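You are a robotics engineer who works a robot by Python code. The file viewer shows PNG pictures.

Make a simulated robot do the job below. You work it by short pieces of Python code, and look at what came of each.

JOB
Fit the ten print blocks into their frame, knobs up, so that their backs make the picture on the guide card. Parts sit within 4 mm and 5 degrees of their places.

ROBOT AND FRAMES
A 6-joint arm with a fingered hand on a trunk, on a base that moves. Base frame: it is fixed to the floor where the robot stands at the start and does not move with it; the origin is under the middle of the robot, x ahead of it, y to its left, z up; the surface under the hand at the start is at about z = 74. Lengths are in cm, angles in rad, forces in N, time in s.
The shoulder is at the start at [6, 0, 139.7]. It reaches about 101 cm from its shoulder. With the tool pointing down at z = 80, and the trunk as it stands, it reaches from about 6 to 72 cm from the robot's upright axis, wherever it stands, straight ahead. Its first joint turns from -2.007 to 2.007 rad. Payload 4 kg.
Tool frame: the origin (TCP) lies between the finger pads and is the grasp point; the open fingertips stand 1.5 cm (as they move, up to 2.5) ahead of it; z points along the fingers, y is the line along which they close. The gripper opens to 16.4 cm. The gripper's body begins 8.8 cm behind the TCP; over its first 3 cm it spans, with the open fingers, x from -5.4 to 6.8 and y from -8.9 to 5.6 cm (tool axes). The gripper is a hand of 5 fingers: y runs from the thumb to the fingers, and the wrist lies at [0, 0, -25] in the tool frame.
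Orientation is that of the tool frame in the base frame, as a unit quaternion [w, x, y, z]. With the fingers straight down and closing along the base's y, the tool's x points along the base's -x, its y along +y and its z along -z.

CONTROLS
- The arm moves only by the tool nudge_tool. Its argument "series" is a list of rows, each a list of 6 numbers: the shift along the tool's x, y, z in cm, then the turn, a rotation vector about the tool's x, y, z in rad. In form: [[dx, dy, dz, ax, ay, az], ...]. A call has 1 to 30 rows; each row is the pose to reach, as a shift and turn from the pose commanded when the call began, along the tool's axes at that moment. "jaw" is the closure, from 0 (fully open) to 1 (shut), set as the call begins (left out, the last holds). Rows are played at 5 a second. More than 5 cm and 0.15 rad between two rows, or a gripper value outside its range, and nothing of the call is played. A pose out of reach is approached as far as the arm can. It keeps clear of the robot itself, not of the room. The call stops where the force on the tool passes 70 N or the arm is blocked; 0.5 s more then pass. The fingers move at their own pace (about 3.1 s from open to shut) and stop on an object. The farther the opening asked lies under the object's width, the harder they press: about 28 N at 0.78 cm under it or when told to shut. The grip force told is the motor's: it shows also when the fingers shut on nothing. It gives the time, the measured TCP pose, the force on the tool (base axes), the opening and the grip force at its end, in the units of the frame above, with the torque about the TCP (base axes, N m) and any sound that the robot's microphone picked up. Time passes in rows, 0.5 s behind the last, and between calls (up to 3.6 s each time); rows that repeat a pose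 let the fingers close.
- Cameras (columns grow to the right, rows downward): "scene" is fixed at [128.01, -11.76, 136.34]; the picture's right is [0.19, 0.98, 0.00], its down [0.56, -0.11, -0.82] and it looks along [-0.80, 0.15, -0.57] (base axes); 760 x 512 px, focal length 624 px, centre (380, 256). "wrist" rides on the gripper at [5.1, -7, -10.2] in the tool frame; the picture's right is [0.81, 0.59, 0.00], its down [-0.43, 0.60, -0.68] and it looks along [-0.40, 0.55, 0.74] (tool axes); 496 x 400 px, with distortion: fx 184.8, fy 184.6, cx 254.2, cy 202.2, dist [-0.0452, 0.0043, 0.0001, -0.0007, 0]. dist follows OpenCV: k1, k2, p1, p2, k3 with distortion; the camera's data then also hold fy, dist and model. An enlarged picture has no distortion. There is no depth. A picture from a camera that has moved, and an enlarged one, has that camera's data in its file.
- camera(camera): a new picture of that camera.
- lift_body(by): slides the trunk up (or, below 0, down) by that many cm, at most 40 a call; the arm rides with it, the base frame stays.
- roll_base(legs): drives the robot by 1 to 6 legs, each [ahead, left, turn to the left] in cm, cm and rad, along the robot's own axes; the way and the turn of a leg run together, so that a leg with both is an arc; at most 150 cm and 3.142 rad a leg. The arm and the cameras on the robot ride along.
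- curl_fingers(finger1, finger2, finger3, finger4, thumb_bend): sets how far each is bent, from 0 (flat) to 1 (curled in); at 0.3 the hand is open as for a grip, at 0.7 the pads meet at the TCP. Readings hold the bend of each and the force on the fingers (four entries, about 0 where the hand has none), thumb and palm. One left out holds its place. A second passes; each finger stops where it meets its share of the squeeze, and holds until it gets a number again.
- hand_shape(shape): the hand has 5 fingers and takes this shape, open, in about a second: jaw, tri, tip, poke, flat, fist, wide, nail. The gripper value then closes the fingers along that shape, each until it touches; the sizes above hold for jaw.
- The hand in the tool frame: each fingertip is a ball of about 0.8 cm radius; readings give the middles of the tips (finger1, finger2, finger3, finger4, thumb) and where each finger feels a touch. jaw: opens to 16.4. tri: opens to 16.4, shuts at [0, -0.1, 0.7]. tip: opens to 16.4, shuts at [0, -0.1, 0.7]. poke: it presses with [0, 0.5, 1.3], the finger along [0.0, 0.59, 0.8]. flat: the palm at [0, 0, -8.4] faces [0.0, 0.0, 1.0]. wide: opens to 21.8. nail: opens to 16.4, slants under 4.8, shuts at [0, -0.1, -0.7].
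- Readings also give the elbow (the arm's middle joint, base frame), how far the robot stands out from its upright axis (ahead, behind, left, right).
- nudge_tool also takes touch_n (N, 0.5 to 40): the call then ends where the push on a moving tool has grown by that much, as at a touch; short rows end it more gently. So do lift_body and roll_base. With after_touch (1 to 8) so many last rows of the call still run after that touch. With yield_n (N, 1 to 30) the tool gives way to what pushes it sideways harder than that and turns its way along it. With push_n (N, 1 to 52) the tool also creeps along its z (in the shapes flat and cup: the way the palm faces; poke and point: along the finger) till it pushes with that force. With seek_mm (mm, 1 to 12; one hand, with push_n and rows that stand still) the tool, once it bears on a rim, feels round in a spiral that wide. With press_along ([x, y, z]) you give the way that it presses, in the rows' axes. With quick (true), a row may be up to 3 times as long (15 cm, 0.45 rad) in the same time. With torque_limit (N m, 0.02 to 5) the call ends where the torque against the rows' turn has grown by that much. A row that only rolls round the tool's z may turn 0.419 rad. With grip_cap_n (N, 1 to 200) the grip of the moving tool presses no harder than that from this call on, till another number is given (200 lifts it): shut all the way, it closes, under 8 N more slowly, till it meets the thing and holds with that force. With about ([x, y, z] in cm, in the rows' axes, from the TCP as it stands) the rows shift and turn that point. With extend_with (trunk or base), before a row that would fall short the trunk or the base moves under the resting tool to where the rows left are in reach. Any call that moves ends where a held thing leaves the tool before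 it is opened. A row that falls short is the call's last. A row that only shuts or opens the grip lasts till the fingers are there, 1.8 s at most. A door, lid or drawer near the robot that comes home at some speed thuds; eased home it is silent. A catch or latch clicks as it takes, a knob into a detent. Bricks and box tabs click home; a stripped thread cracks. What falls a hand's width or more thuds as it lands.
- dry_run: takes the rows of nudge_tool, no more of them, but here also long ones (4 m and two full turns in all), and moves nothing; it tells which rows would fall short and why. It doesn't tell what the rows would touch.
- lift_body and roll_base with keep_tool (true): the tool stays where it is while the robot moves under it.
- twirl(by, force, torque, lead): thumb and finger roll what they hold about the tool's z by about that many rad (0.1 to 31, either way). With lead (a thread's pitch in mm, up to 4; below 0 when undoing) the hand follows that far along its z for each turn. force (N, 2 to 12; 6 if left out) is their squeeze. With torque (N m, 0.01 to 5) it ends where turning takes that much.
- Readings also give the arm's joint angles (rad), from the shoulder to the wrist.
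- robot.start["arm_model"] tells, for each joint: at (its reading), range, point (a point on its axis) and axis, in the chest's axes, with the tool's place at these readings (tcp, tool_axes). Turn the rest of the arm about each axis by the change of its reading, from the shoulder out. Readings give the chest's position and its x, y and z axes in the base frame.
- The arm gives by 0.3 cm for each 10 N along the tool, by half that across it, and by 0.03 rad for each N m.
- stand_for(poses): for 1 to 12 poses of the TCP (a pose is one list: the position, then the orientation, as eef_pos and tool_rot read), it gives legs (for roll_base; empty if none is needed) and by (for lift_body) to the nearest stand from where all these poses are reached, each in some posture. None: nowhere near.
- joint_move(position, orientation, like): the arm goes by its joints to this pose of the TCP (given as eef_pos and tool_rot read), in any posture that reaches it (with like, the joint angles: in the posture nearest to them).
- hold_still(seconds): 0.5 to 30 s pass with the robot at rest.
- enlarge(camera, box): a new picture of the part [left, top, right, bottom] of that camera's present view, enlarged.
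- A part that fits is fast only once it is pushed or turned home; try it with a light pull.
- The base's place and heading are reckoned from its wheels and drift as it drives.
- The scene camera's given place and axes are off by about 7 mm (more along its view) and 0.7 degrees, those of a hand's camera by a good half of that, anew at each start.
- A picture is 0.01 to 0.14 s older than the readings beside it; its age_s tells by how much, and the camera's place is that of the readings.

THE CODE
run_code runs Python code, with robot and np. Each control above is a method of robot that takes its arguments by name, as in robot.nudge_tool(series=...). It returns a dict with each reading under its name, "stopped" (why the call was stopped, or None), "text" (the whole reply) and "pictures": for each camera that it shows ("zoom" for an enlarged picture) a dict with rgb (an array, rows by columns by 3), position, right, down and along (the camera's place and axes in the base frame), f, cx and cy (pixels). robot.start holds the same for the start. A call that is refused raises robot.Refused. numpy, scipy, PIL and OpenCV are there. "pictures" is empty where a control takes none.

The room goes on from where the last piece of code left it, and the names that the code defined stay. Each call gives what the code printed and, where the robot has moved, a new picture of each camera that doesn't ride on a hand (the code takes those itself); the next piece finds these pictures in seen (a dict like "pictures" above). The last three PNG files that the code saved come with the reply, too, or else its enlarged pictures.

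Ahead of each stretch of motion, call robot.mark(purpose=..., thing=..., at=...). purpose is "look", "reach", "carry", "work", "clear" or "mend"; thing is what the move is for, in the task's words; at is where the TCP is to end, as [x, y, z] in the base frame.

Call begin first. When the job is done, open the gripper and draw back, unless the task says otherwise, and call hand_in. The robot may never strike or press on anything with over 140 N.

Request:
begin()

```text
The code runs in /workdir/runs/start0.
t: 0.0
eef_pos: [52.51, -1.86, 96.73]
tool_rot: [-0.001, 0.001, 1.0, 0.0]
force: [-0.2, 0.9, 0.2]
ft_torque: [0.0, 0.02, -0.01]
grip_width: 16.41
finger_force: 0.1
shape: jaw
bend: [0.3, 0.3, 0.3, 0.3, 0.3]
finger forces: [0.0, 0.1, 0.1, 0.0, 0.1, 0.0]
fingertips: [[8.5, -2.79, 0.66], [5.36, 7.28, 0.7], [-5.29, 7.28, 0.72], [-8.44, -2.77, 0.68], [-0.03, -9.01, 0.75]]
joint angles: [0.042, 0.888, 0.0, 1.929, 0.0, 0.323, -1.613]
elbow: [35.86, -1.2, 158.69]
trunk travel left (down, up): [-92.5, 6.5]
robot x, y, heading: [-0.03, 0.48, 0.0]
stands out: [62.2, 30.8, 30.8, 30.8]
chest position: [0.29, 0.05, 139.67]
chest axes: [[1.0, 0.0, -0.0018], [0.0, 1.0, -0.0008], [0.0018, 0.0008, 1.0]]
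at 0 s; pictures: scene
```

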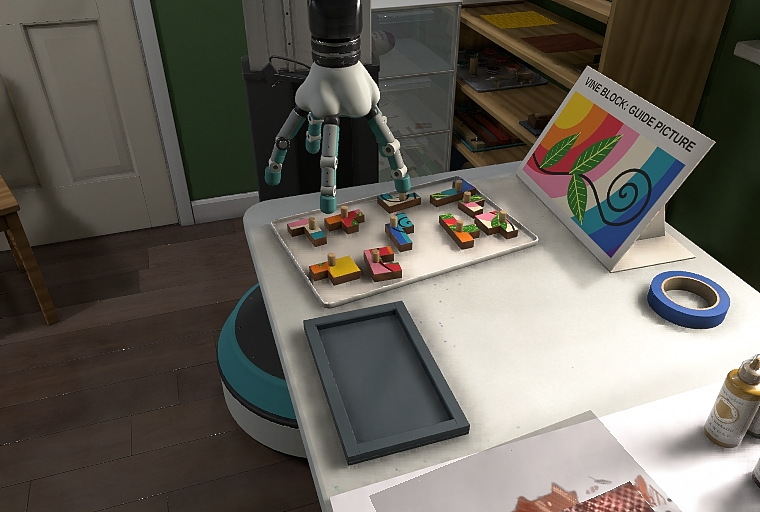

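```python
import numpy as np, cv2
from PIL import Image
print(robot.start.keys())
print({k:v for k,v in robot.start.items() if k not in ('pictures','text')})
def save(p,name): Image.fromarray(p['rgb']).save(name)
def meta(p): return {k:v for k,v in p.items() if k!='rgb'}
z1=robot.enlarge(camera='scene',box=[265,165,545,315])['pictures']['zoom']; save(z1,'tray.png'); print(meta(z1), z1['rgb'].shape)
z2=robot.enlarge(camera='scene',box=[505,55,725,280])['pictures']['zoom']; save(z2,'card.png'); print(meta(z2), z2['rgb'].shape)
w=robot.camera(camera='wrist')['pictures']['wrist']; save(w,'wrist.png'); print(meta(w))
```

```text
dict_keys(['stopped', 'text', 't', 'eef_pos', 'tool_rot', 'force', 'ft_torque', 'grip_width', 'finger_force', 'shape', 'bend', 'finger forces', 'fingertips', 'joint angles', 'elbow', 'trunk travel left (down, up)', 'robot x, y, heading', 'stands out', 'chest position', 'chest axes', 'pictures', 'arm_model'])
{'stopped': None, 't': 0.0, 'eef_pos': [52.51, -1.86, 96.73], 'tool_rot': [-0.001, 0.001, 1.0, 0.0], 'force': [-0.2, 0.9, 0.2], 'ft_torque': [0.0, 0.02, -0.01], 'grip_width': 16.41, 'finger_force': 0.1, 'shape': 'jaw', 'bend': [0.3, 0.3, 0.3, 0.3, 0.3], 'finger forces': [0.0, 0.1, 0.1, 0.0, 0.1, 0.0], 'fingertips': [[8.5, -2.79, 0.66], [5.36, 7.28, 0.7], [-5.29, 7.28, 0.72], [-8.44, -2.77, 0.68], [-0.03, -9.01, 0.75]], 'joint angles': [0.042, 0.888, 0.0, 1.929, 0.0, 0.323, -1.613], 'elbow': [35.86, -1.2, 158.69], 'trunk travel left (down, up)': [-92.5, 6.5], 'robot x, y, heading': [-0.03, 0.48, 0.0], 'stands out': [62.2, 30.8, 30.8, 30.8], 'chest position': [0.29, 0.05, 139.67], 'chest axes': [[1.0, 0.0, -0.0018], [0.0, 1.0, -0.0008], [0.0018, 0.0008, 1.0]], 'arm_model': {'at': [0.04154, 0.88837, 0.0, 1.92946, -0.00017, 0.32306, -1.61234], 'range':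 [[-1.95477, 1.95477], [-0.31416, 2.70526], [0.0, 0.0], [0.03491, 2.56563], [-2.86234, 2.86234], [-1.41372, 1.41372], [-3.00197, 3.00197]], 'point': [[5.77, -0.1, -9.96], [5.75, -0.11, 0.04], [13.95, -0.45, 6.73], [35.53, -1.36, 19.32], [43.35, -1.67, 8.31], [52.13, -2.02, -17.74], [52.15, -2.01, -24.74]], 'axis': [[0.0018, 0.0008, -1.0], [0.0415, 0.9991, 0.0008], [0.0, 0.0, 0.0], [0.0415, 0.9991, 0.0008], [0.3195, -0.0125, -0.9475], [0.0414, 0.9991, 0.0008], [0.0024, 0.0007, -1.0]], 'slides': [False, False, False, False, False, False, False], 'tcp': [52.19, -2.0, -42.74], 'tool_axes': [[-1.0, -0.0001, -0.0024], [-0.0001, 1.0, 0.0007], [0.0024, 0.0007, -1.0]]}}
{'position': array([128.01, -11.76, 136.34]), 'right': array([0.1879, 0.9822, 0.    ]), 'down': array([ 0.5638, -0.1079, -0.8188]), 'along': array([-0.8042,  0.1539, -0.574 ]), 'f': 1693.3, 'cx': 312.1, 'cy': 299.4, 'age_s': 0.084} (512, 760, 3)
{'position': array([128.01, -11.76, 136.34]), 'right': array([0.1879, 0.9822, 0.    ]), 'down': array([ 0.5638, -0.1079, -0.8188]), 'along': array([-0.8042,  0.1539, -0.574 ]), 'f': 1419.6, 'cx': -104.7, 'cy': 457.4, 'age_s': 0.084} (512, 760, 3)
{'position': array([ 47.38,  -8.87, 106.88]), 'right': array([-0.8089,  0.588 ,  0.001 ]), 'down': array([0.4339, 0.5957, 0.676 ]), 'along': array([ 0.3969,  0.5472, -0.737 ]), 'f': 184.8, 'cx': 254.2, 'cy': 202.2, 'fy': 184.6, 'dist': array([-0.0452,  0.0043,  0.0001, -0.0007,  0.    ]), 'model': 'radial', 'age_s': 0.02}
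at 0 s; pictures: tray.png, card.png, wrist.png
```

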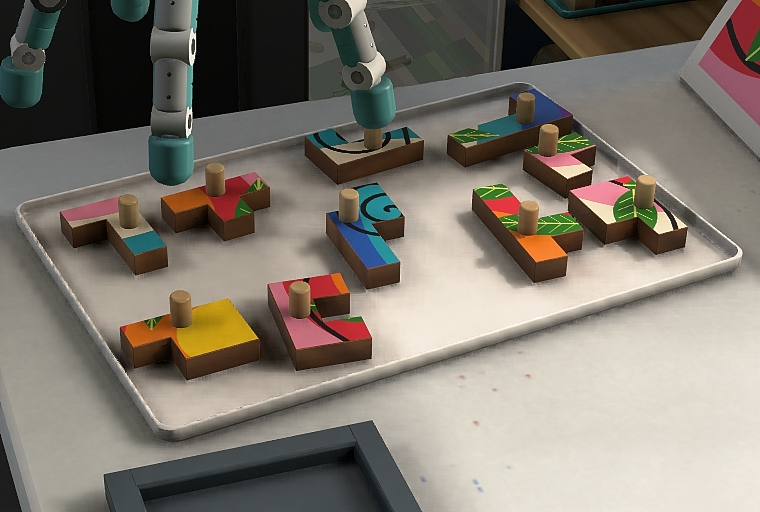

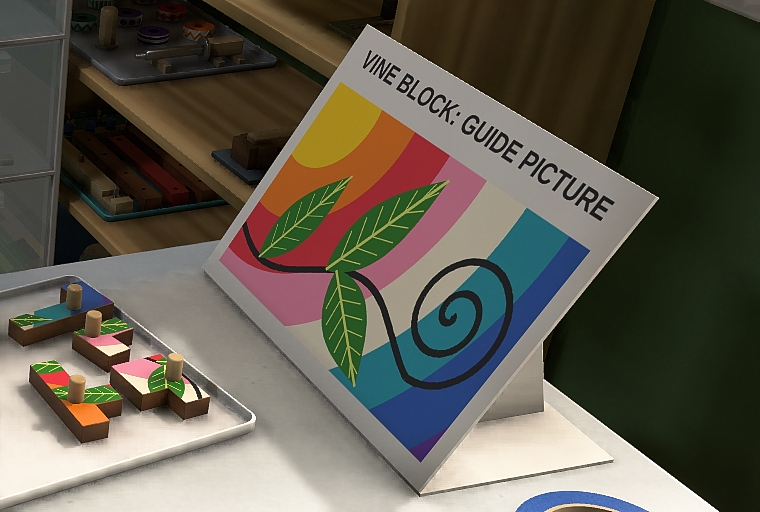

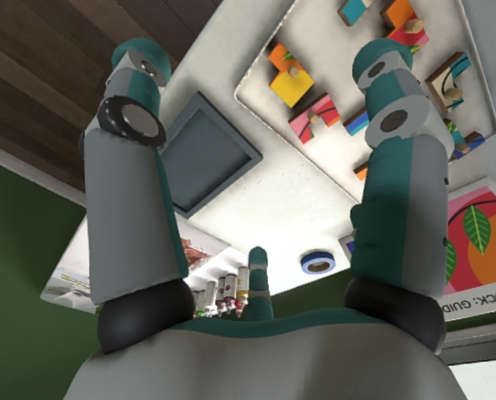

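```python
import pickle
S0=robot.start['pictures']['scene']; print(meta(S0))
def zoom(box,cam='scene'):
    return robot.enlarge(camera=cam,box=[int(b) for b in box])['pictures']['zoom']
def proj(p,P):
    P=np.asarray(P,float); d=P-p['position']
    x=d@p['right']; y=d@p['down']; z=d@p['along']
    a=x/z; b=y/z
    if 'dist' in p and p.get('dist') is not None:
        k1,k2,p1,p2,k3=p['dist']; r2=a*a+b*b; rad=1+k1*r2+k2*r2*r2+k3*r2**3
        a,b=a*rad+2*p1*a*b+p2*(r2+2*a*a), b*rad+p1*(r2+2*b*b)+2*p2*a*b
    return np.stack([p['f']*a+p['cx'],p.get('fy',p['f'])*b+p['cy']],-1)
def ray(p,uv):
    uv=np.asarray(uv,float)
    a=(uv[...,0]-p['cx'])/p['f']; b=(uv[...,1]-p['cy'])/p.get('fy',p['f'])
    if 'dist' in p and p.get('dist') is not None:
        k1,k2,p1,p2,k3=p['dist']; a0,b0=a,b
        for _ in range(30):
            r2=a*a+b*b; rad=1+k1*r2+k2*r2*r2+k3*r2**3
            a,b=(a0-2*p1*a*b-p2*(r2+2*a*a))/rad,(b0-p1*(r2+2*b*b)-2*p2*a*b)/rad
    return a[...,None]*p['right']+b[...,None]*p['down']+p['along']
def back(p,uv,z):
    d=ray(p,uv); t=(z-p['position'][2])/d[...,2]
    return p['position']+t[...,None]*d
def mosaic(box,k=6,cam='scene'):
    # high-res virtual camera of a box of the scene
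    l,t,r,b=box
    base=S0
    out=np.zeros((int((b-t)*k),int((r-l)*k),3),np.uint8)
    M=dict(position=base['position'],right=base['right'],down=base['down'],along=base['along'],f=base['f']*k,cx=(base['cx']-l)*k,cy=(base['cy']-t)*k)
    tw,th=126,85
    y=t
    while y<b:
        x=l
        while x<r:
            x0=min(max(x-2,0),760-tw); y0=min(max(y-2,0),512-th)
            z=zoom([x0,y0,x0+tw,y0+th])
            s=M['f']/z['f']
            A=np.array([[s,0,M['cx']-s*z['cx']+0.5*s-0.5],[0,s,M['cy']-s*z['cy']+0.5*s-0.5]])
            wi=cv2.warpAffine(z['rgb'],A,(out.shape[1],out.shape[0]),flags=cv2.INTER_CUBIC)
            m=np.zeros(z['rgb'].shape[:2],np.uint8); m[3:-3,3:-3]=255
            m=cv2.warpAffine(m,A,(out.shape[1],out.shape[0]),flags=cv2.INTER_NEAREST)>0
            out[m]=wi[m]
            x+=tw-5
        y+=th-5
    M['rgb']=out
    return M
MT=mosaic([265,165,545,315]); save(MT,'MT.png')
MF=mosaic([295,295,480,470]); save(MF,'MF.png')
MC=mosaic([505,55,725,280]); save(MC,'MC.png')
pickle.dump((MT,MF,MC,S0,w),open('init.pkl','wb'))
```

```text
{'position': array([128.01, -11.76, 136.34]), 'right': array([0.1879, 0.9822, 0.    ]), 'down': array([ 0.5638, -0.1079, -0.8188]), 'along': array([-0.8042,  0.1539, -0.574 ]), 'f': 623.9, 'cx': 380.0, 'cy': 256.0, 'age_s': 0.084}
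at 0 s; pictures: MT.png, MF.png, MC.png
```

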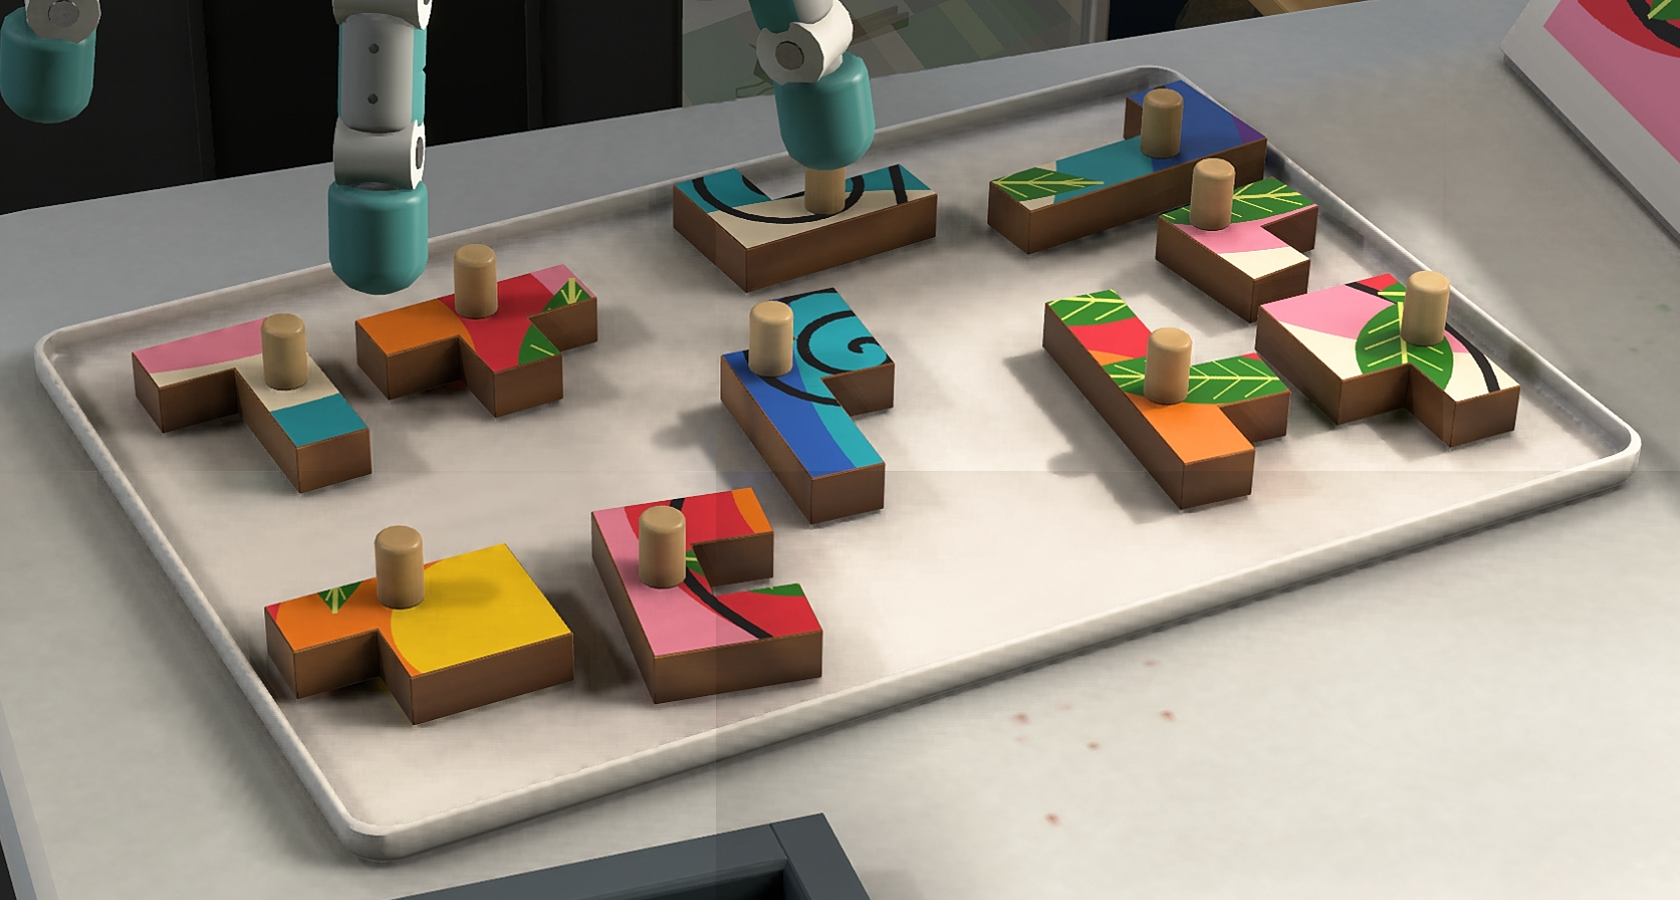

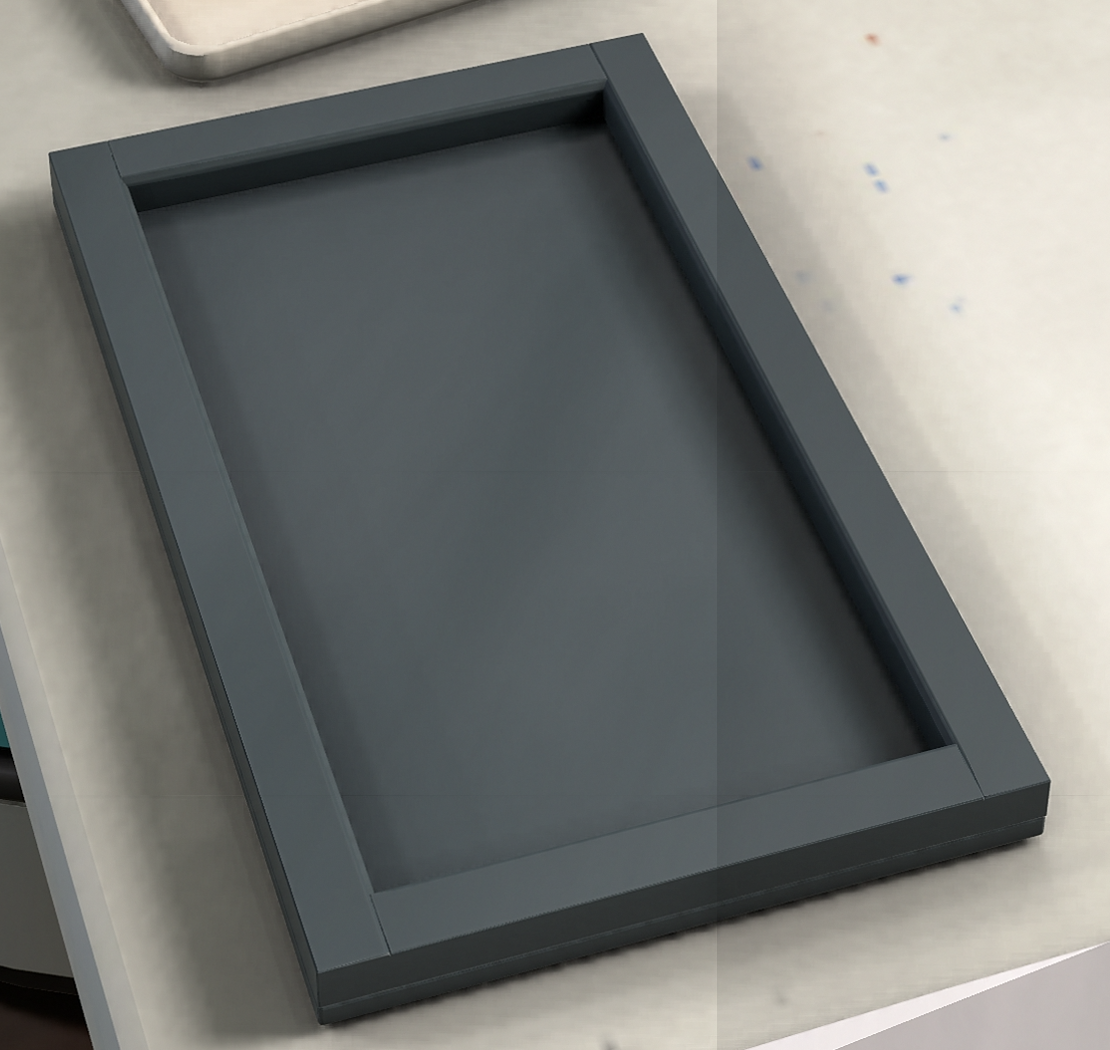

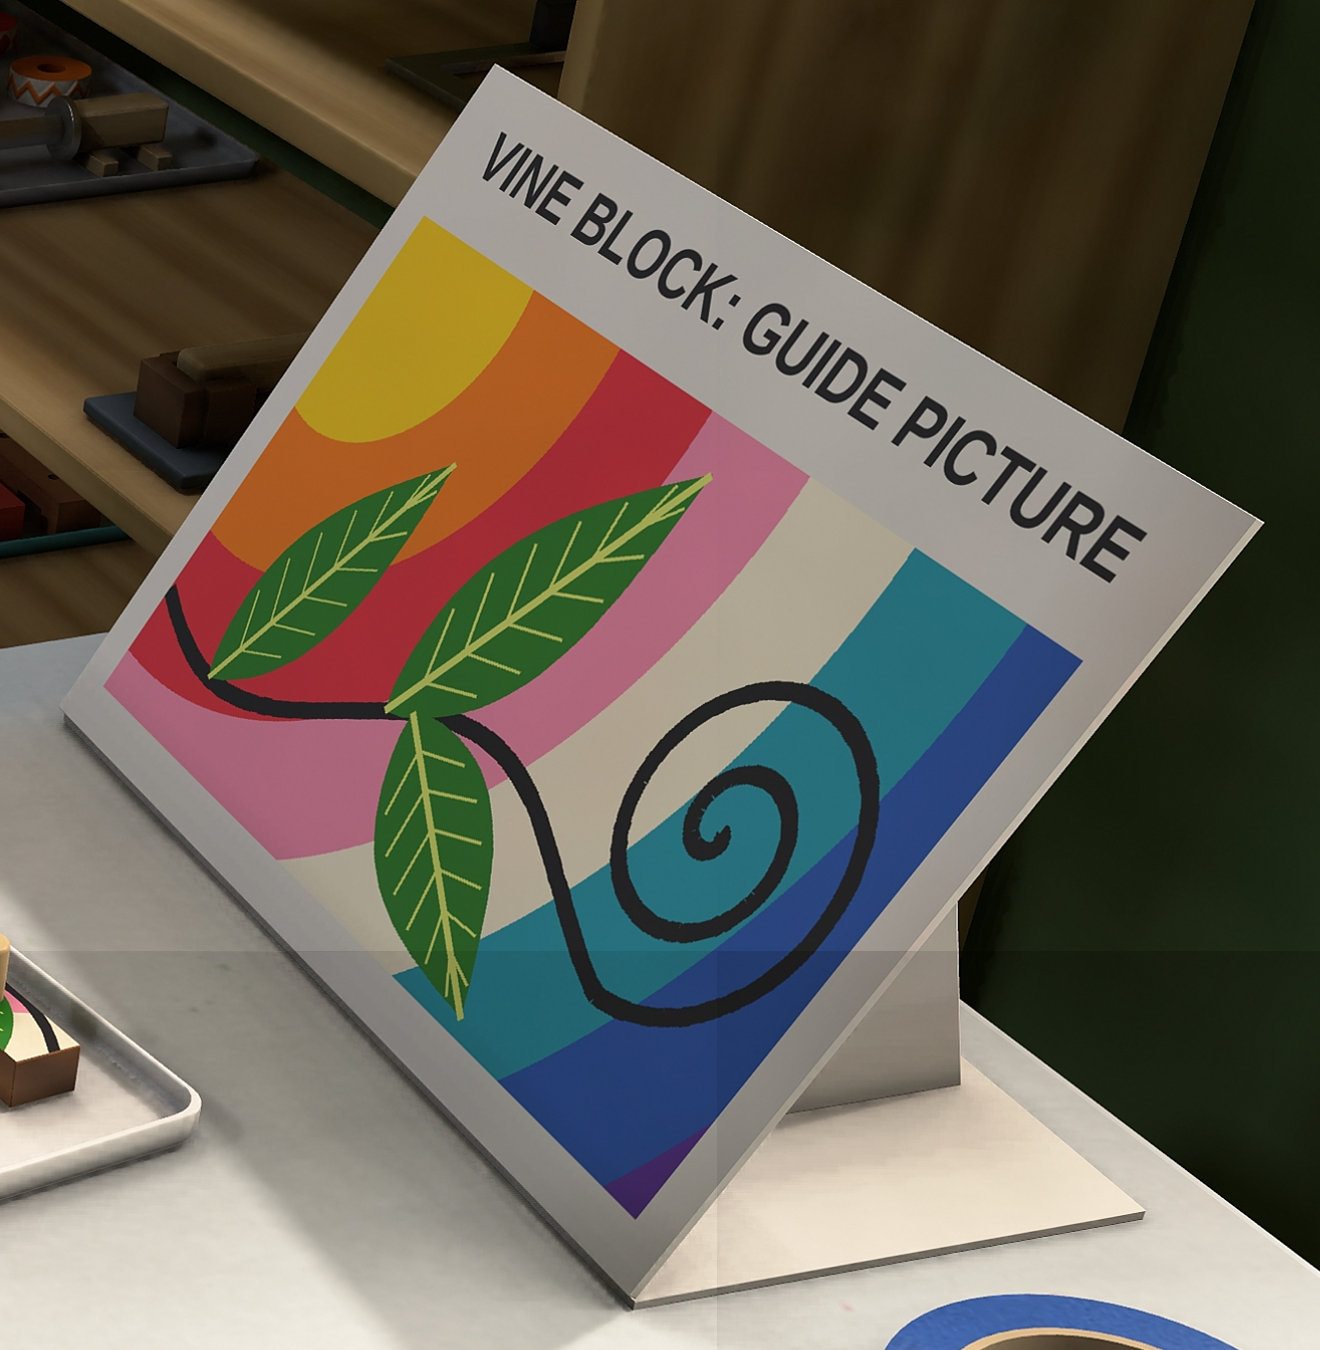

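```python
def ortho(p,x0,x1,y0,y1,z,s=40,grid=True):
    # image: columns = +x, rows = -y (top view, seen from above)
    xs=x0+(np.arange(int((x1-x0)*s))+0.5)/s; ys=y1-(np.arange(int((y1-y0)*s))+0.5)/s
    X,Y=np.meshgrid(xs,ys); P=np.stack([X,Y,np.full_like(X,z)],-1)
    uv=proj(p,P).astype(np.float32)-0.5
    im=cv2.remap(p['rgb'],uv[...,0],uv[...,1],cv2.INTER_CUBIC)
    if grid:
        for x in range(int(np.ceil(x0)),int(x1)+1):
            c=int((x-x0)*s); cv2.line(im,(c,0),(c,8),(255,0,0),1)
            if x%2==0: cv2.putText(im,str(x),(c-10,22),0,0.45,(255,0,0),1)
        for y in range(int(np.ceil(y0)),int(y1)+1):
            r=int((y1-y)*s); cv2.line(im,(0,r),(8,r),(255,0,0),1)
            if y%2==0: cv2.putText(im,str(y),(10,r+4),0,0.45,(255,0,0),1)
    return im
print(back(MT,[[50,330],[1160,66],[1640,440],[370,835]],75.0))
print(back(MF,[[50,153],[643,33],[1050,781],[318,970]],76.0))
print(back(MF,[[122,178],[609,79],[958,743],[370,895]],76.0))
Image.fromarray(ortho(MT,18,56,-14,34,75.8,30)).save('o1.png')
Image.fromarray(ortho(MF,50,86,-22,4,76.0,30)).save('o2.png')
src=np.float32([[424,216],[1083,661],[636,1219],[104,686]])
H=cv2.getPerspectiveTransform(src,np.float32([[0,0],[1350,0],[1350,750],[0,750]]))
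card=cv2.warpPerspective(MC['rgb'],H,(1350,750))
c=card.copy()
for i in range(10): cv2.line(c,(i*150,0),(i*150,750),(255,255,255),1)
for i in range(6): cv2.line(c,(0,i*150),(1350,i*150),(255,255,255),1)
Image.fromarray(c).save('cardr.png')
```

```text
[[ 26.83243283 -12.66811036  75.        ]
 [ 16.46197392  26.3060505   75.        ]
 [ 41.98484571  33.47740349  75.        ]
 [ 53.23919463  -5.82946816  75.        ]]
[[57.56029377 -9.74001012 76.        ]
 [55.7518848   5.51956387 76.        ]
 [80.69207793  8.4285454  76.        ]
 [82.43171987 -6.80090837 76.        ]]
[[58.81083844 -8.10568252 76.        ]
 [57.37392706  4.28656177 76.        ]
 [79.40061748  6.87635665 76.        ]
 [80.88253111 -5.5400896  76.        ]]
at 0 s; pictures: o1.png, o2.png, cardr.png
```

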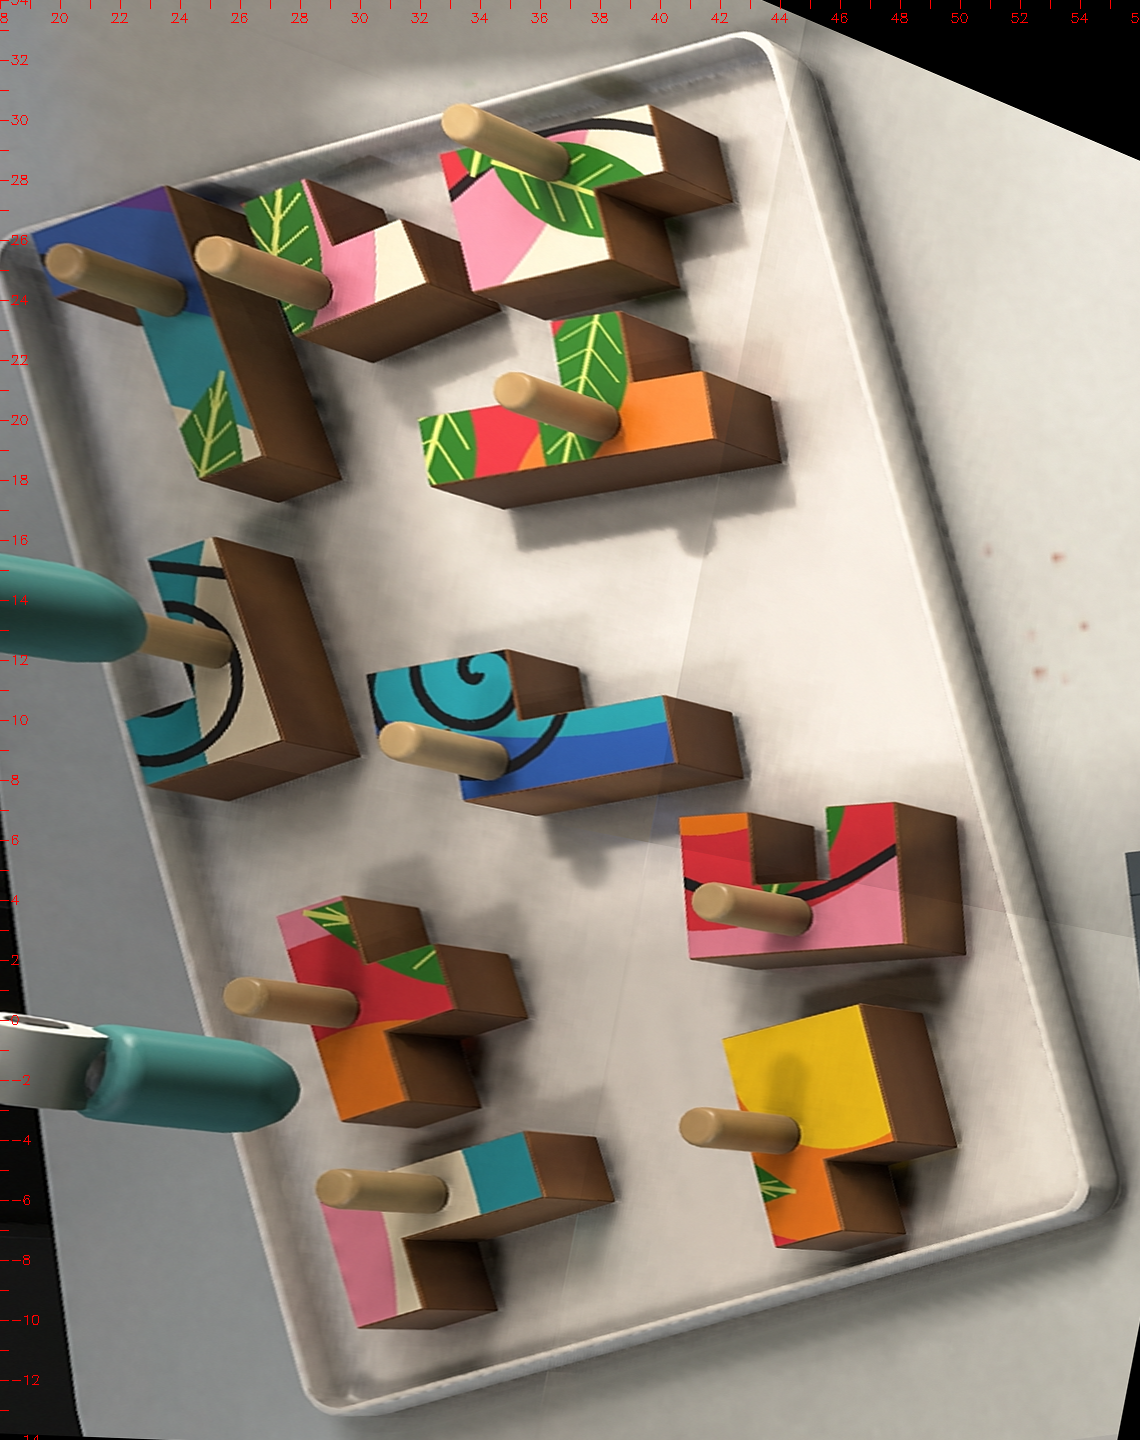

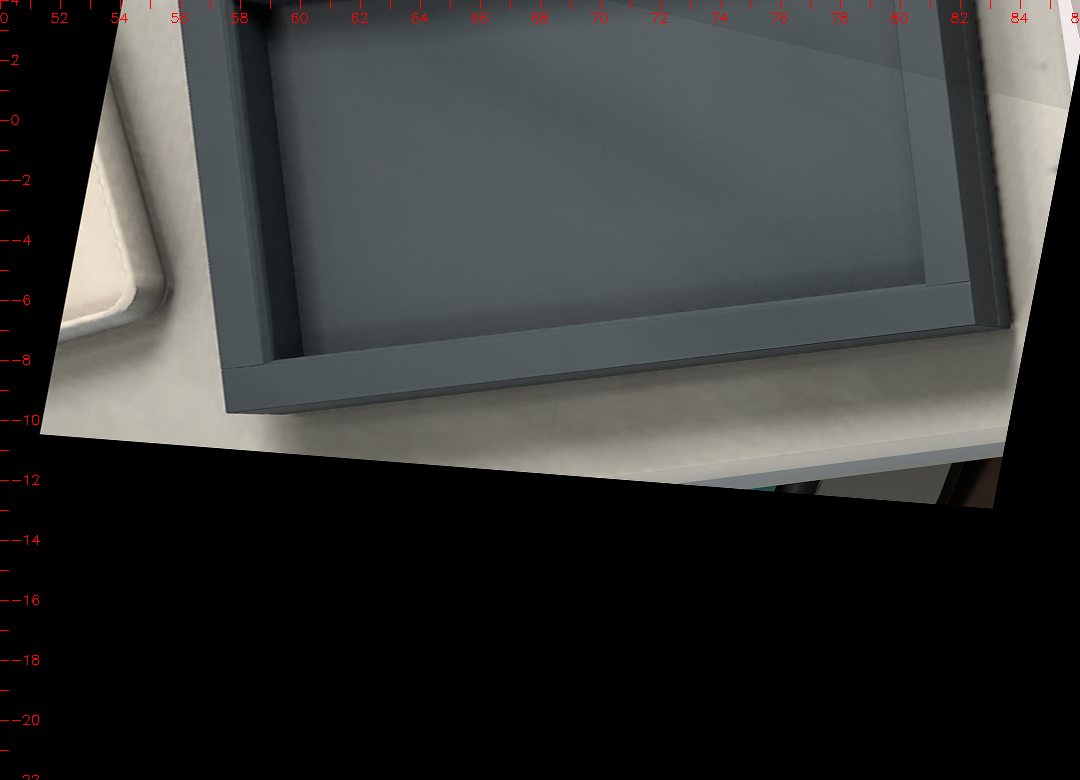

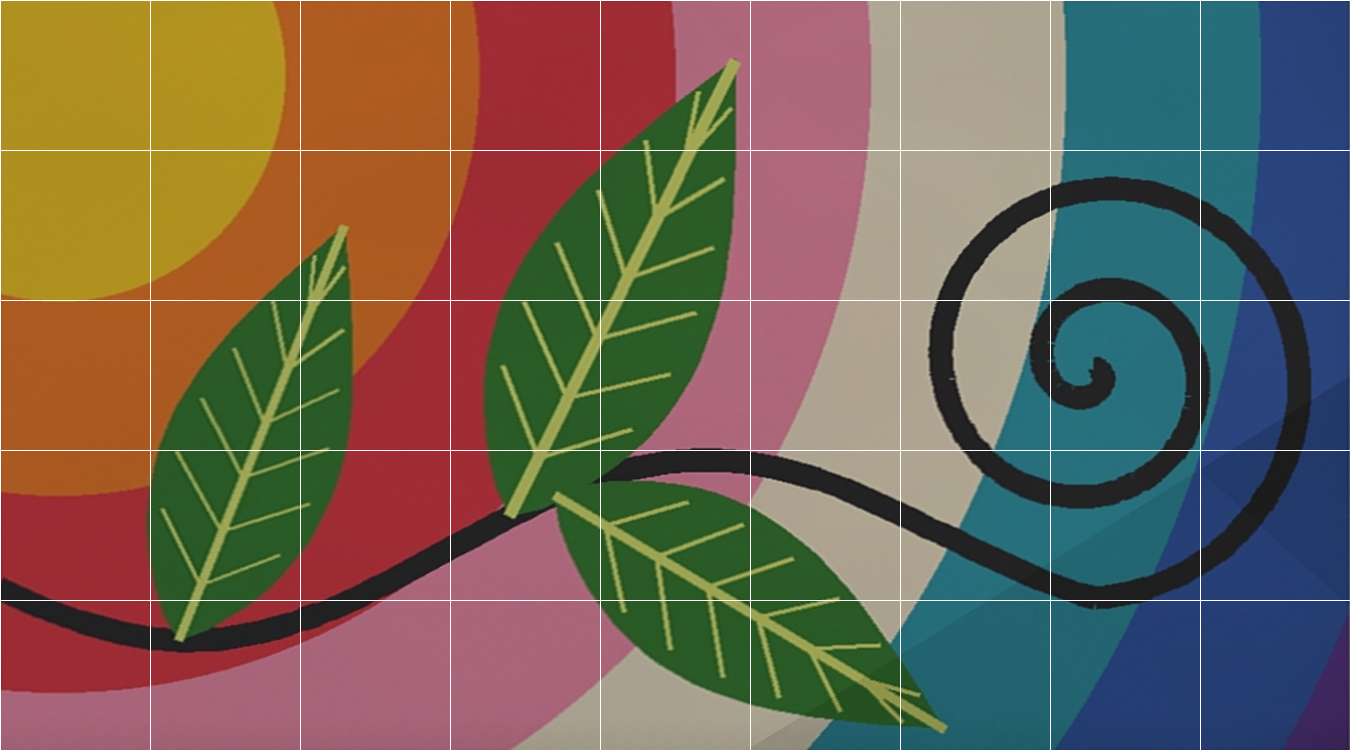

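```python
lib = r'''
import numpy as np, cv2
from scipy.optimize import least_squares
from scipy.ndimage import map_coordinates, gaussian_filter
from scipy.spatial.transform import Rotation as Rot
CELLS={'A':[(0,0),(1,0),(0,1),(1,1),(2,1)],'C':[(2,0),(3,0),(4,0),(3,1)],'D':[(5,0),(6,0),(7,0),(5,1)],
'E':[(8,0),(8,1),(8,2),(7,2),(7,3)],'F':[(6,1),(6,2),(6,3),(7,1)],'G':[(5,4),(6,4),(7,4),(8,4),(8,3)],
'H':[(4,1),(4,2),(5,2)],'I':[(3,3),(4,3),(5,3),(3,4),(4,4)],'J':[(0,2),(1,2),(2,2),(3,2),(1,3)],'B':[(0,3),(0,4),(1,4),(2,4),(2,3)]}
KNOB={'A':(1,1),'C':(3,0),'D':(6,0),'E':(8,2),'F':(6,2),'G':(7,4),'H':(4,2),'I':(4,3),'J':(1,2),'B':(1,4)}
def loc_cells(n):
    k=KNOB[n]; return [(c-k[0],-(r-k[1])) for c,r in CELLS[n]]
_OL={}
def outline0(n):
    if n in _OL: return _OL[n]
    cs=set(loc_cells(n)); E={}
    for x,y in cs:
        if (x,y-1) not in cs: E[(x-.5,y-.5)]=(x+.5,y-.5)
        if (x+1,y) not in cs: E[(x+.5,y-.5)]=(x+.5,y+.5)
        if (x,y+1) not in cs: E[(x+.5,y+.5)]=(x-.5,y+.5)
        if (x-1,y) not in cs: E[(x-.5,y+.5)]=(x-.5,y-.5)
    p0=min(E); pts=[p0]
    while E[pts[-1]]!=p0: pts.append(E[pts[-1]])
    pts=np.array(pts); keep=[];off=[]
    for i in range(len(pts)):
        a=pts[i]-pts[i-1]; b=pts[(i+1)%len(pts)]-pts[i]
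        if abs(a[0]*b[1]-a[1]*b[0])>1e-6:
            keep.append(pts[i]); off.append(np.array([-a[1],a[0]])+np.array([-b[1],b[0]]))
    _OL[n]=(np.array(keep),np.array(off)); return _OL[n]
def outline(n,cell,g):
    k,o=outline0(n); return k*cell+o*g
def Rz(t): c,s=np.cos(t),np.sin(t); return np.array([[c,-s,0],[s,c,0],[0,0,1.]])
def inpoly(poly,P):
    x,y=P[...,0],P[...,1]; ins=np.zeros(x.shape,bool)
    for i in range(len(poly)):
        x1,y1=poly[i-1];x2,y2=poly[i]
        if y1!=y2: ins^=((y1>y)!=(y2>y))&(x<(x2-x1)*(y-y1)/(y2-y1)+x1)
    return ins
'''
open('lib1.py','w').write(lib); exec(lib)
# initial poses from the rectified view (pixel coordinates in o1.png -> cm)
def o1(u,v): return np.array([18+u/30,34-v/30])
init={'A':(o1(781,1133),-77),'B':(o1(793,915),3),'C':(o1(340,1003),108),'D':(o1(428,1195),18),'E':(o1(490,762),-81),
'F':(o1(215,650),197),'G':(o1(167,298),108),'H':(o1(314,292),21),'I':(o1(552,163),12),'J':(o1(601,424),189)}
im=ortho(MT,18,56,-14,34,75.8,30)
ov=im.copy()
cardS=card
for n,(xy,a) in init.items():
    P=outline(n,2.4,0.05)@Rz(np.radians(a))[:2,:2].T+xy
    q=np.stack([(P[:,0]-18)*30,(34-P[:,1])*30],1)
    cv2.polylines(ov,[np.int32(q)],True,(0,255,0),1); cv2.putText(ov,n,tuple(np.int32([(xy[0]-18)*30,(34-xy[1])*30])),0,0.8,(255,255,255),2)
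Image.fromarray(ov).save('o1.png')
# assemble the picture from the blocks
def assemble(poses,cam,z,cell=2.4):
    out=np.zeros((750,1350,3),np.uint8)
    U,V=np.meshgrid(np.arange(1350)+.5,np.arange(750)+.5)
    for n,(xy,a) in poses.items():
        k=KNOB[n]; L=np.stack([(U/150-k[0]-.5)*cell,-(V/150-k[1]-.5)*cell],-1)
        m=inpoly(outline(n,cell,0.05),L)
        Pw=L@Rz(np.radians(a))[:2,:2].T+xy
        uv=(proj(cam,np.concatenate([Pw,np.full(Pw.shape[:2]+(1,),z)],-1))-.5).astype(np.float32)
        out[m]=cv2.remap(cam['rgb'],uv[...,0],uv[...,1],cv2.INTER_LINEAR)[m]
    return out
Image.fromarray(assemble(init,MT,75.8)).save('asm.png')
```

```text
at 0 s; pictures: o1.png, asm.png
```

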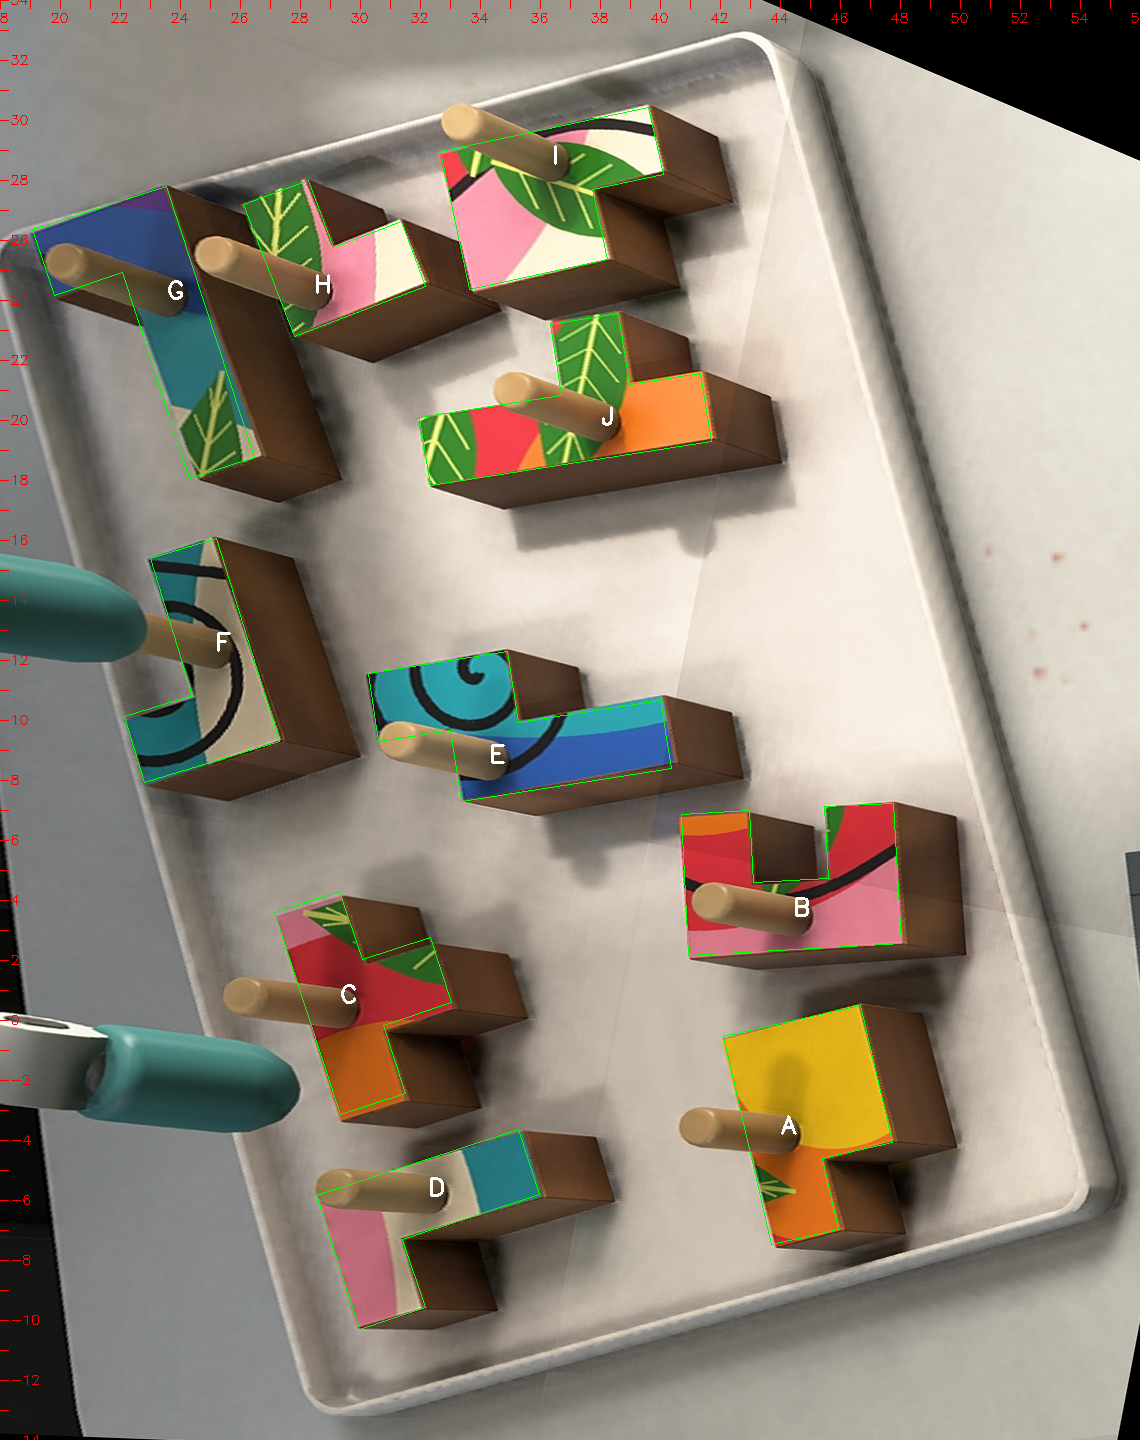

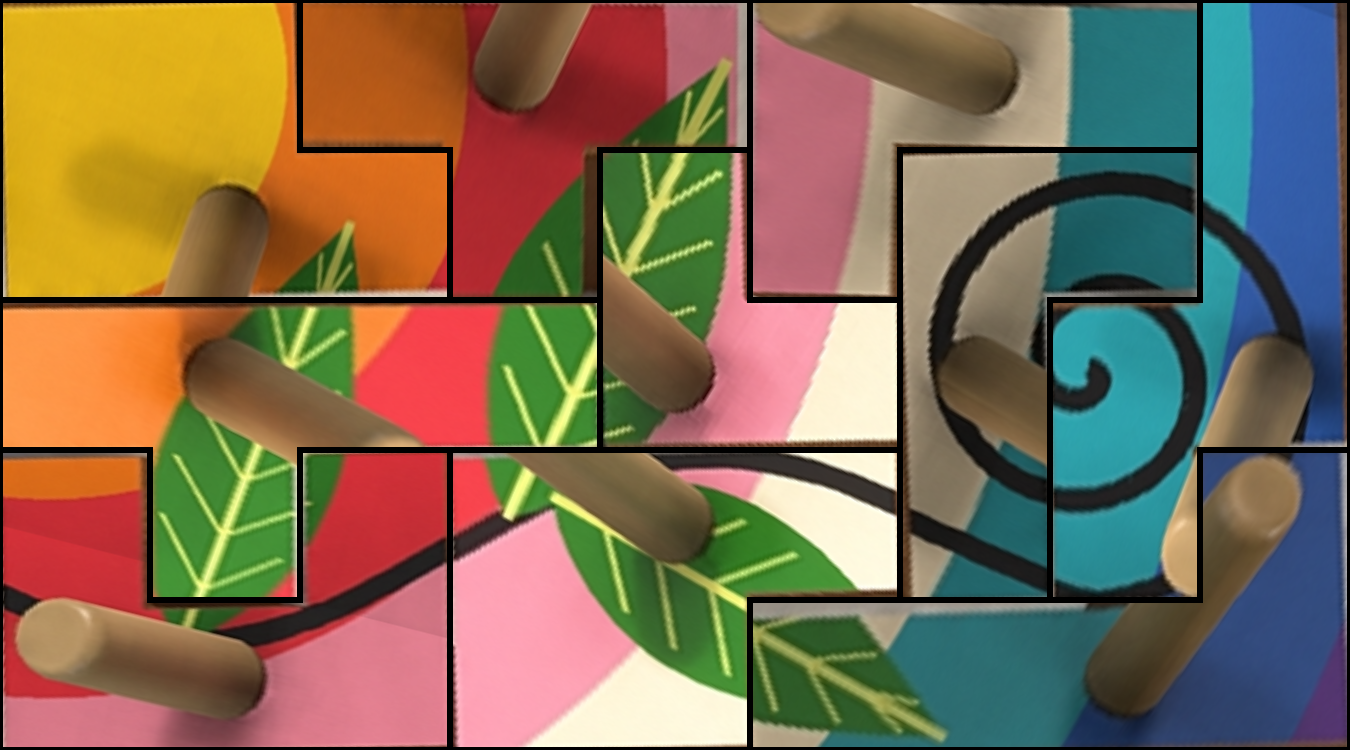

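```python
lib2 = r'''
GEO=dict(cell=2.4,g=0.05,h=1.6,kr=0.6,kh=2.2)
def camadj(p,rv,dt=(0,0,0)):
    R=Rot.from_rotvec(rv).as_matrix(); q=dict(p)
    for k in ('right','down','along'): q[k]=R@p[k]
    q['position']=p['position']+np.asarray(dt); return q
def block_samples(n,R,t,C,G,step=0.2):
    # list of (kind, index, fraction)
    ol=outline(n,G['cell'],G['g']); Cl=R.T@(C-t); S=[]; N=len(ol)
    fv=[]
    for i in range(N):
        a,b=ol[i],ol[(i+1)%N]; d=b-a; nrm=np.array([d[1],-d[0]])/np.linalg.norm(d)
        v=Cl[:2]-a; fv.append(nrm@v/np.linalg.norm(Cl)>0.06)
    for i in range(N):
        a,b=ol[i],ol[(i+1)%N]; L=np.linalg.norm(b-a)
        for s in np.arange(0.25,L-0.2,step):
            S.append((0,i,s/L))
            if fv[i]: S.append((1,i,s/L))
        if fv[i] or fv[i-1]:
            for s in np.arange(0.15,0.86,0.1): S.append((2,i,s))
    for sd in (-1,1):
        for s in np.arange(0.1,0.85,0.07): S.append((3,sd,s))
    for s in np.arange(-1.1,1.11,0.22): S.append((4,0,s))
    return np.array(S,float)
def block_pts(n,R,t,C,G,S):
    ol=outline(n,G['cell'],G['g']); N=len(ol); Cl=R.T@(C-t)
    k=S[:,0].astype(int); i=S[:,1].astype(int); s=S[:,2]
    P=np.zeros((len(S),3)); T=np.zeros((len(S),3))
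    a=ol[i%N]; b=ol[(i+1)%N]
    m=k<=1; P[m,:2]=a[m]+(b[m]-a[m])*s[m,None]; P[m,2]=-G['h']*k[m]; T[m,:2]=(b-a)[m]
    m=k==2; P[m,:2]=a[m]; P[m,2]=-G['h']*s[m]; T[m,2]=1
    ph=np.arctan2(Cl[1],Cl[0])
    m=k==3; an=ph+i[m]*np.pi/2; P[m]=np.stack([G['kr']*np.cos(an),G['kr']*np.sin(an),G['kh']*s[m]],1); T[m,2]=1
    m=k==4; an=ph+s[m]; P[m]=np.stack([G['kr']*np.cos(an),G['kr']*np.sin(an),0*an],1); T[m]=np.stack([-np.sin(an),np.cos(an),0*an],1)
    T/=np.linalg.norm(T,axis=1)[:,None]
    return P@R.T+t,T@R.T
def occluded(P,C,blocks,G,extra=None,own=None):
    d=C-P; d/=np.linalg.norm(d,axis=1)[:,None]
    ts=np.arange(0.25,9,0.1); Q=P[:,None,:]+ts[None,:,None]*d[:,None,:]
    occ=np.zeros(len(P),bool)
    for n,(R,t) in blocks.items():
        if np.linalg.norm(t-P.mean(0))>22: continue
        L=(Q-t)@R
        mg=-0.02 if n==own else 0.08
        occ|=(inpoly(outline(n,G['cell'],G['g']-mg),L)&(L[...,2]<mg)&(L[...,2]>-G['h'])).any(1)
        kk=((np.hypot(L[...,0],L[...,1])<G['kr']+0.1)&(L[...,2]>0)&(L[...,2]<G['kh']+0.1)).any(1)
        if n==own:
            L0=(P-t)@R; kk&=np.hypot(L0[:,0],L0[:,1])>G['kr']+0.01
        occ|=kk
    if extra is not None: occ|=extra(P,d)
    return occ
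def find_edges(cam,P,T,rng,img=None,minmag=4.0,wid=2):
    img=cam['sm'] if img is None else img
    uv=proj(cam,P); tv=proj(cam,P+0.02*T)-uv; tv/=np.linalg.norm(tv,axis=1)[:,None]+1e-12
    nv=np.stack([-tv[:,1],tv[:,0]],1)
    o=np.arange(-rng-1,rng+1.01,0.25); wv=np.arange(-wid,wid+.1)
    Q=uv[:,None,None,:]+o[None,:,None,None]*nv[:,None,None,:]+wv[None,None,:,None]*tv[:,None,None,:]-0.5
    prof=np.stack([map_coordinates(img[...,c],[Q[...,1],Q[...,0]],order=1,mode='nearest').mean(2) for c in range(3)],-1)
    g=np.linalg.norm(prof[:,4:]-prof[:,:-4],axis=-1); oo=o[2:-2]
    gw=g*np.exp(-0.5*(oo/(1.2*rng))**2)
    j=gw.argmax(1); ok=(j>2)&(j<len(oo)-3); mag=g[np.arange(len(j)),j]; ok&=mag>minmag
    off=np.zeros(len(j))
    for a in range(len(j)):
        lo=max(j[a]-6,0); hi=min(j[a]+7,len(oo)); wgt=np.clip(g[a,lo:hi]-0.6*mag[a],0,None)+1e-9
        off[a]=(wgt*oo[lo:hi]).sum()/wgt.sum()
    H,W=img.shape[:2]; ok&=(uv[:,0]>3)&(uv[:,0]<W-3)&(uv[:,1]>3)&(uv[:,1]<H-3)
    return uv+off[:,None]*nv,nv,ok,mag
def prep(cam,s=0.8):
    if 'sm' not in cam: cam['sm']=gaussian_filter(cam['rgb'].astype(np.float32),(s,s,0))
    return cam
def drawpts(im,uv,col,r=1):
    for u,v in uv: cv2.circle(im,(int((u-.5)*16),int((v-.5)*16)),r*16,col,-1,cv2.LINE_AA,4)
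'''
open('lib2.py','w').write(lib2); exec(lib2)
prep(MT); prep(MF)
names=list(init)
x=np.r_[0,0,2.4,0.05,1.6,0.6, np.concatenate([np.r_[init[n][0],np.radians(init[n][1])] for n in names])]
def unpack(x):
    cam=camadj(MT,[x[0],x[1],0]); G=dict(cell=x[2],g=x[3],h=x[4],kr=x[5],kh=2.2)
    B={n:(Rz(x[8+3*i]),np.array([x[6+3*i],x[7+3*i],75.8])) for i,n in enumerate(names)}
    return cam,G,B
for rng in (9,6,4,3,3):
    cam,G,B=unpack(x); obs=[]
    for n in names:
        S=block_samples(n,*B[n],cam['position'],G); P,T=block_pts(n,*B[n],cam['position'],G,S)
        v=~occluded(P,cam['position'],B,G,own=n)
        e,nv,ok,mag=find_edges(cam,P,T,rng); m=v&ok
        obs.append((n,S[m],e[m],nv[m]))
    def res(x):
        cam,G,B=unpack(x)
        return np.concatenate([((proj(cam,block_pts(n,*B[n],cam['position'],G,S)[0])-e)*nv).sum(1) for n,S,e,nv in obs])
    r=least_squares(res,x,loss='cauchy',f_scale=0.7); x=r.x
    print(rng,np.round(x[:6],4),np.median(abs(r.fun)),len(r.fun))
cov=np.linalg.inv(r.jac.T@r.jac)*0.5**2; print('sd',np.sqrt(np.diag(cov))[:6])
cam,G,B=unpack(x); ov=MT['rgb'].copy()
for n,S,e,nv in obs:
    drawpts(ov,proj(cam,block_pts(n,*B[n],cam['position'],G,S)[0]),(0,255,0))
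    print(n,np.round(B[n][1],2),round(np.degrees(np.arctan2(B[n][0][1,0],B[n][0][0,0])),1))
Image.fromarray(ov).save('fit.png')
xT=x; obsT=obs
```

```text
9 [3.1000e-03 1.6000e-03 2.4545e+00 7.8700e-02 1.6474e+00 6.5690e-01] 0.2727682812719438 2169
6 [3.2000e-03 1.6000e-03 2.4555e+00 8.0400e-02 1.6455e+00 6.5780e-01] 0.2660462035012682 2171
4 [3.3000e-03 1.5000e-03 2.4552e+00 8.0600e-02 1.6446e+00 6.5750e-01] 0.2595838907404181 2172
3 [3.3000e-03 1.5000e-03 2.4553e+00 8.0700e-02 1.6443e+00 6.5740e-01] 0.2539419170133573 2169
3 [3.3000e-03 1.5000e-03 2.4552e+00 8.0600e-02 1.6442e+00 6.5740e-01] 0.2544792868273769 2171
sd [0.00037215 0.00043199 0.00261707 0.00130776 0.00190488 0.00130959]
A [43.75 -3.61 75.8 ] -75.3
B [44.12  3.68 75.8 ] 4.1
C [28.97  0.62 75.8 ] 107.7
D [31.98 -5.6  75.8 ] 16.6
E [33.94  8.9  75.8 ] -79.7
F [24.66 12.65 75.8 ] -161.3
G [23.06 24.43 75.8 ] 110.2
H [27.91 24.66 75.8 ] 21.9
I [35.9  28.97 75.8 ] 13.6
J [37.62 20.25 75.8 ] -170.5
at 0 s; pictures: fit.png
```

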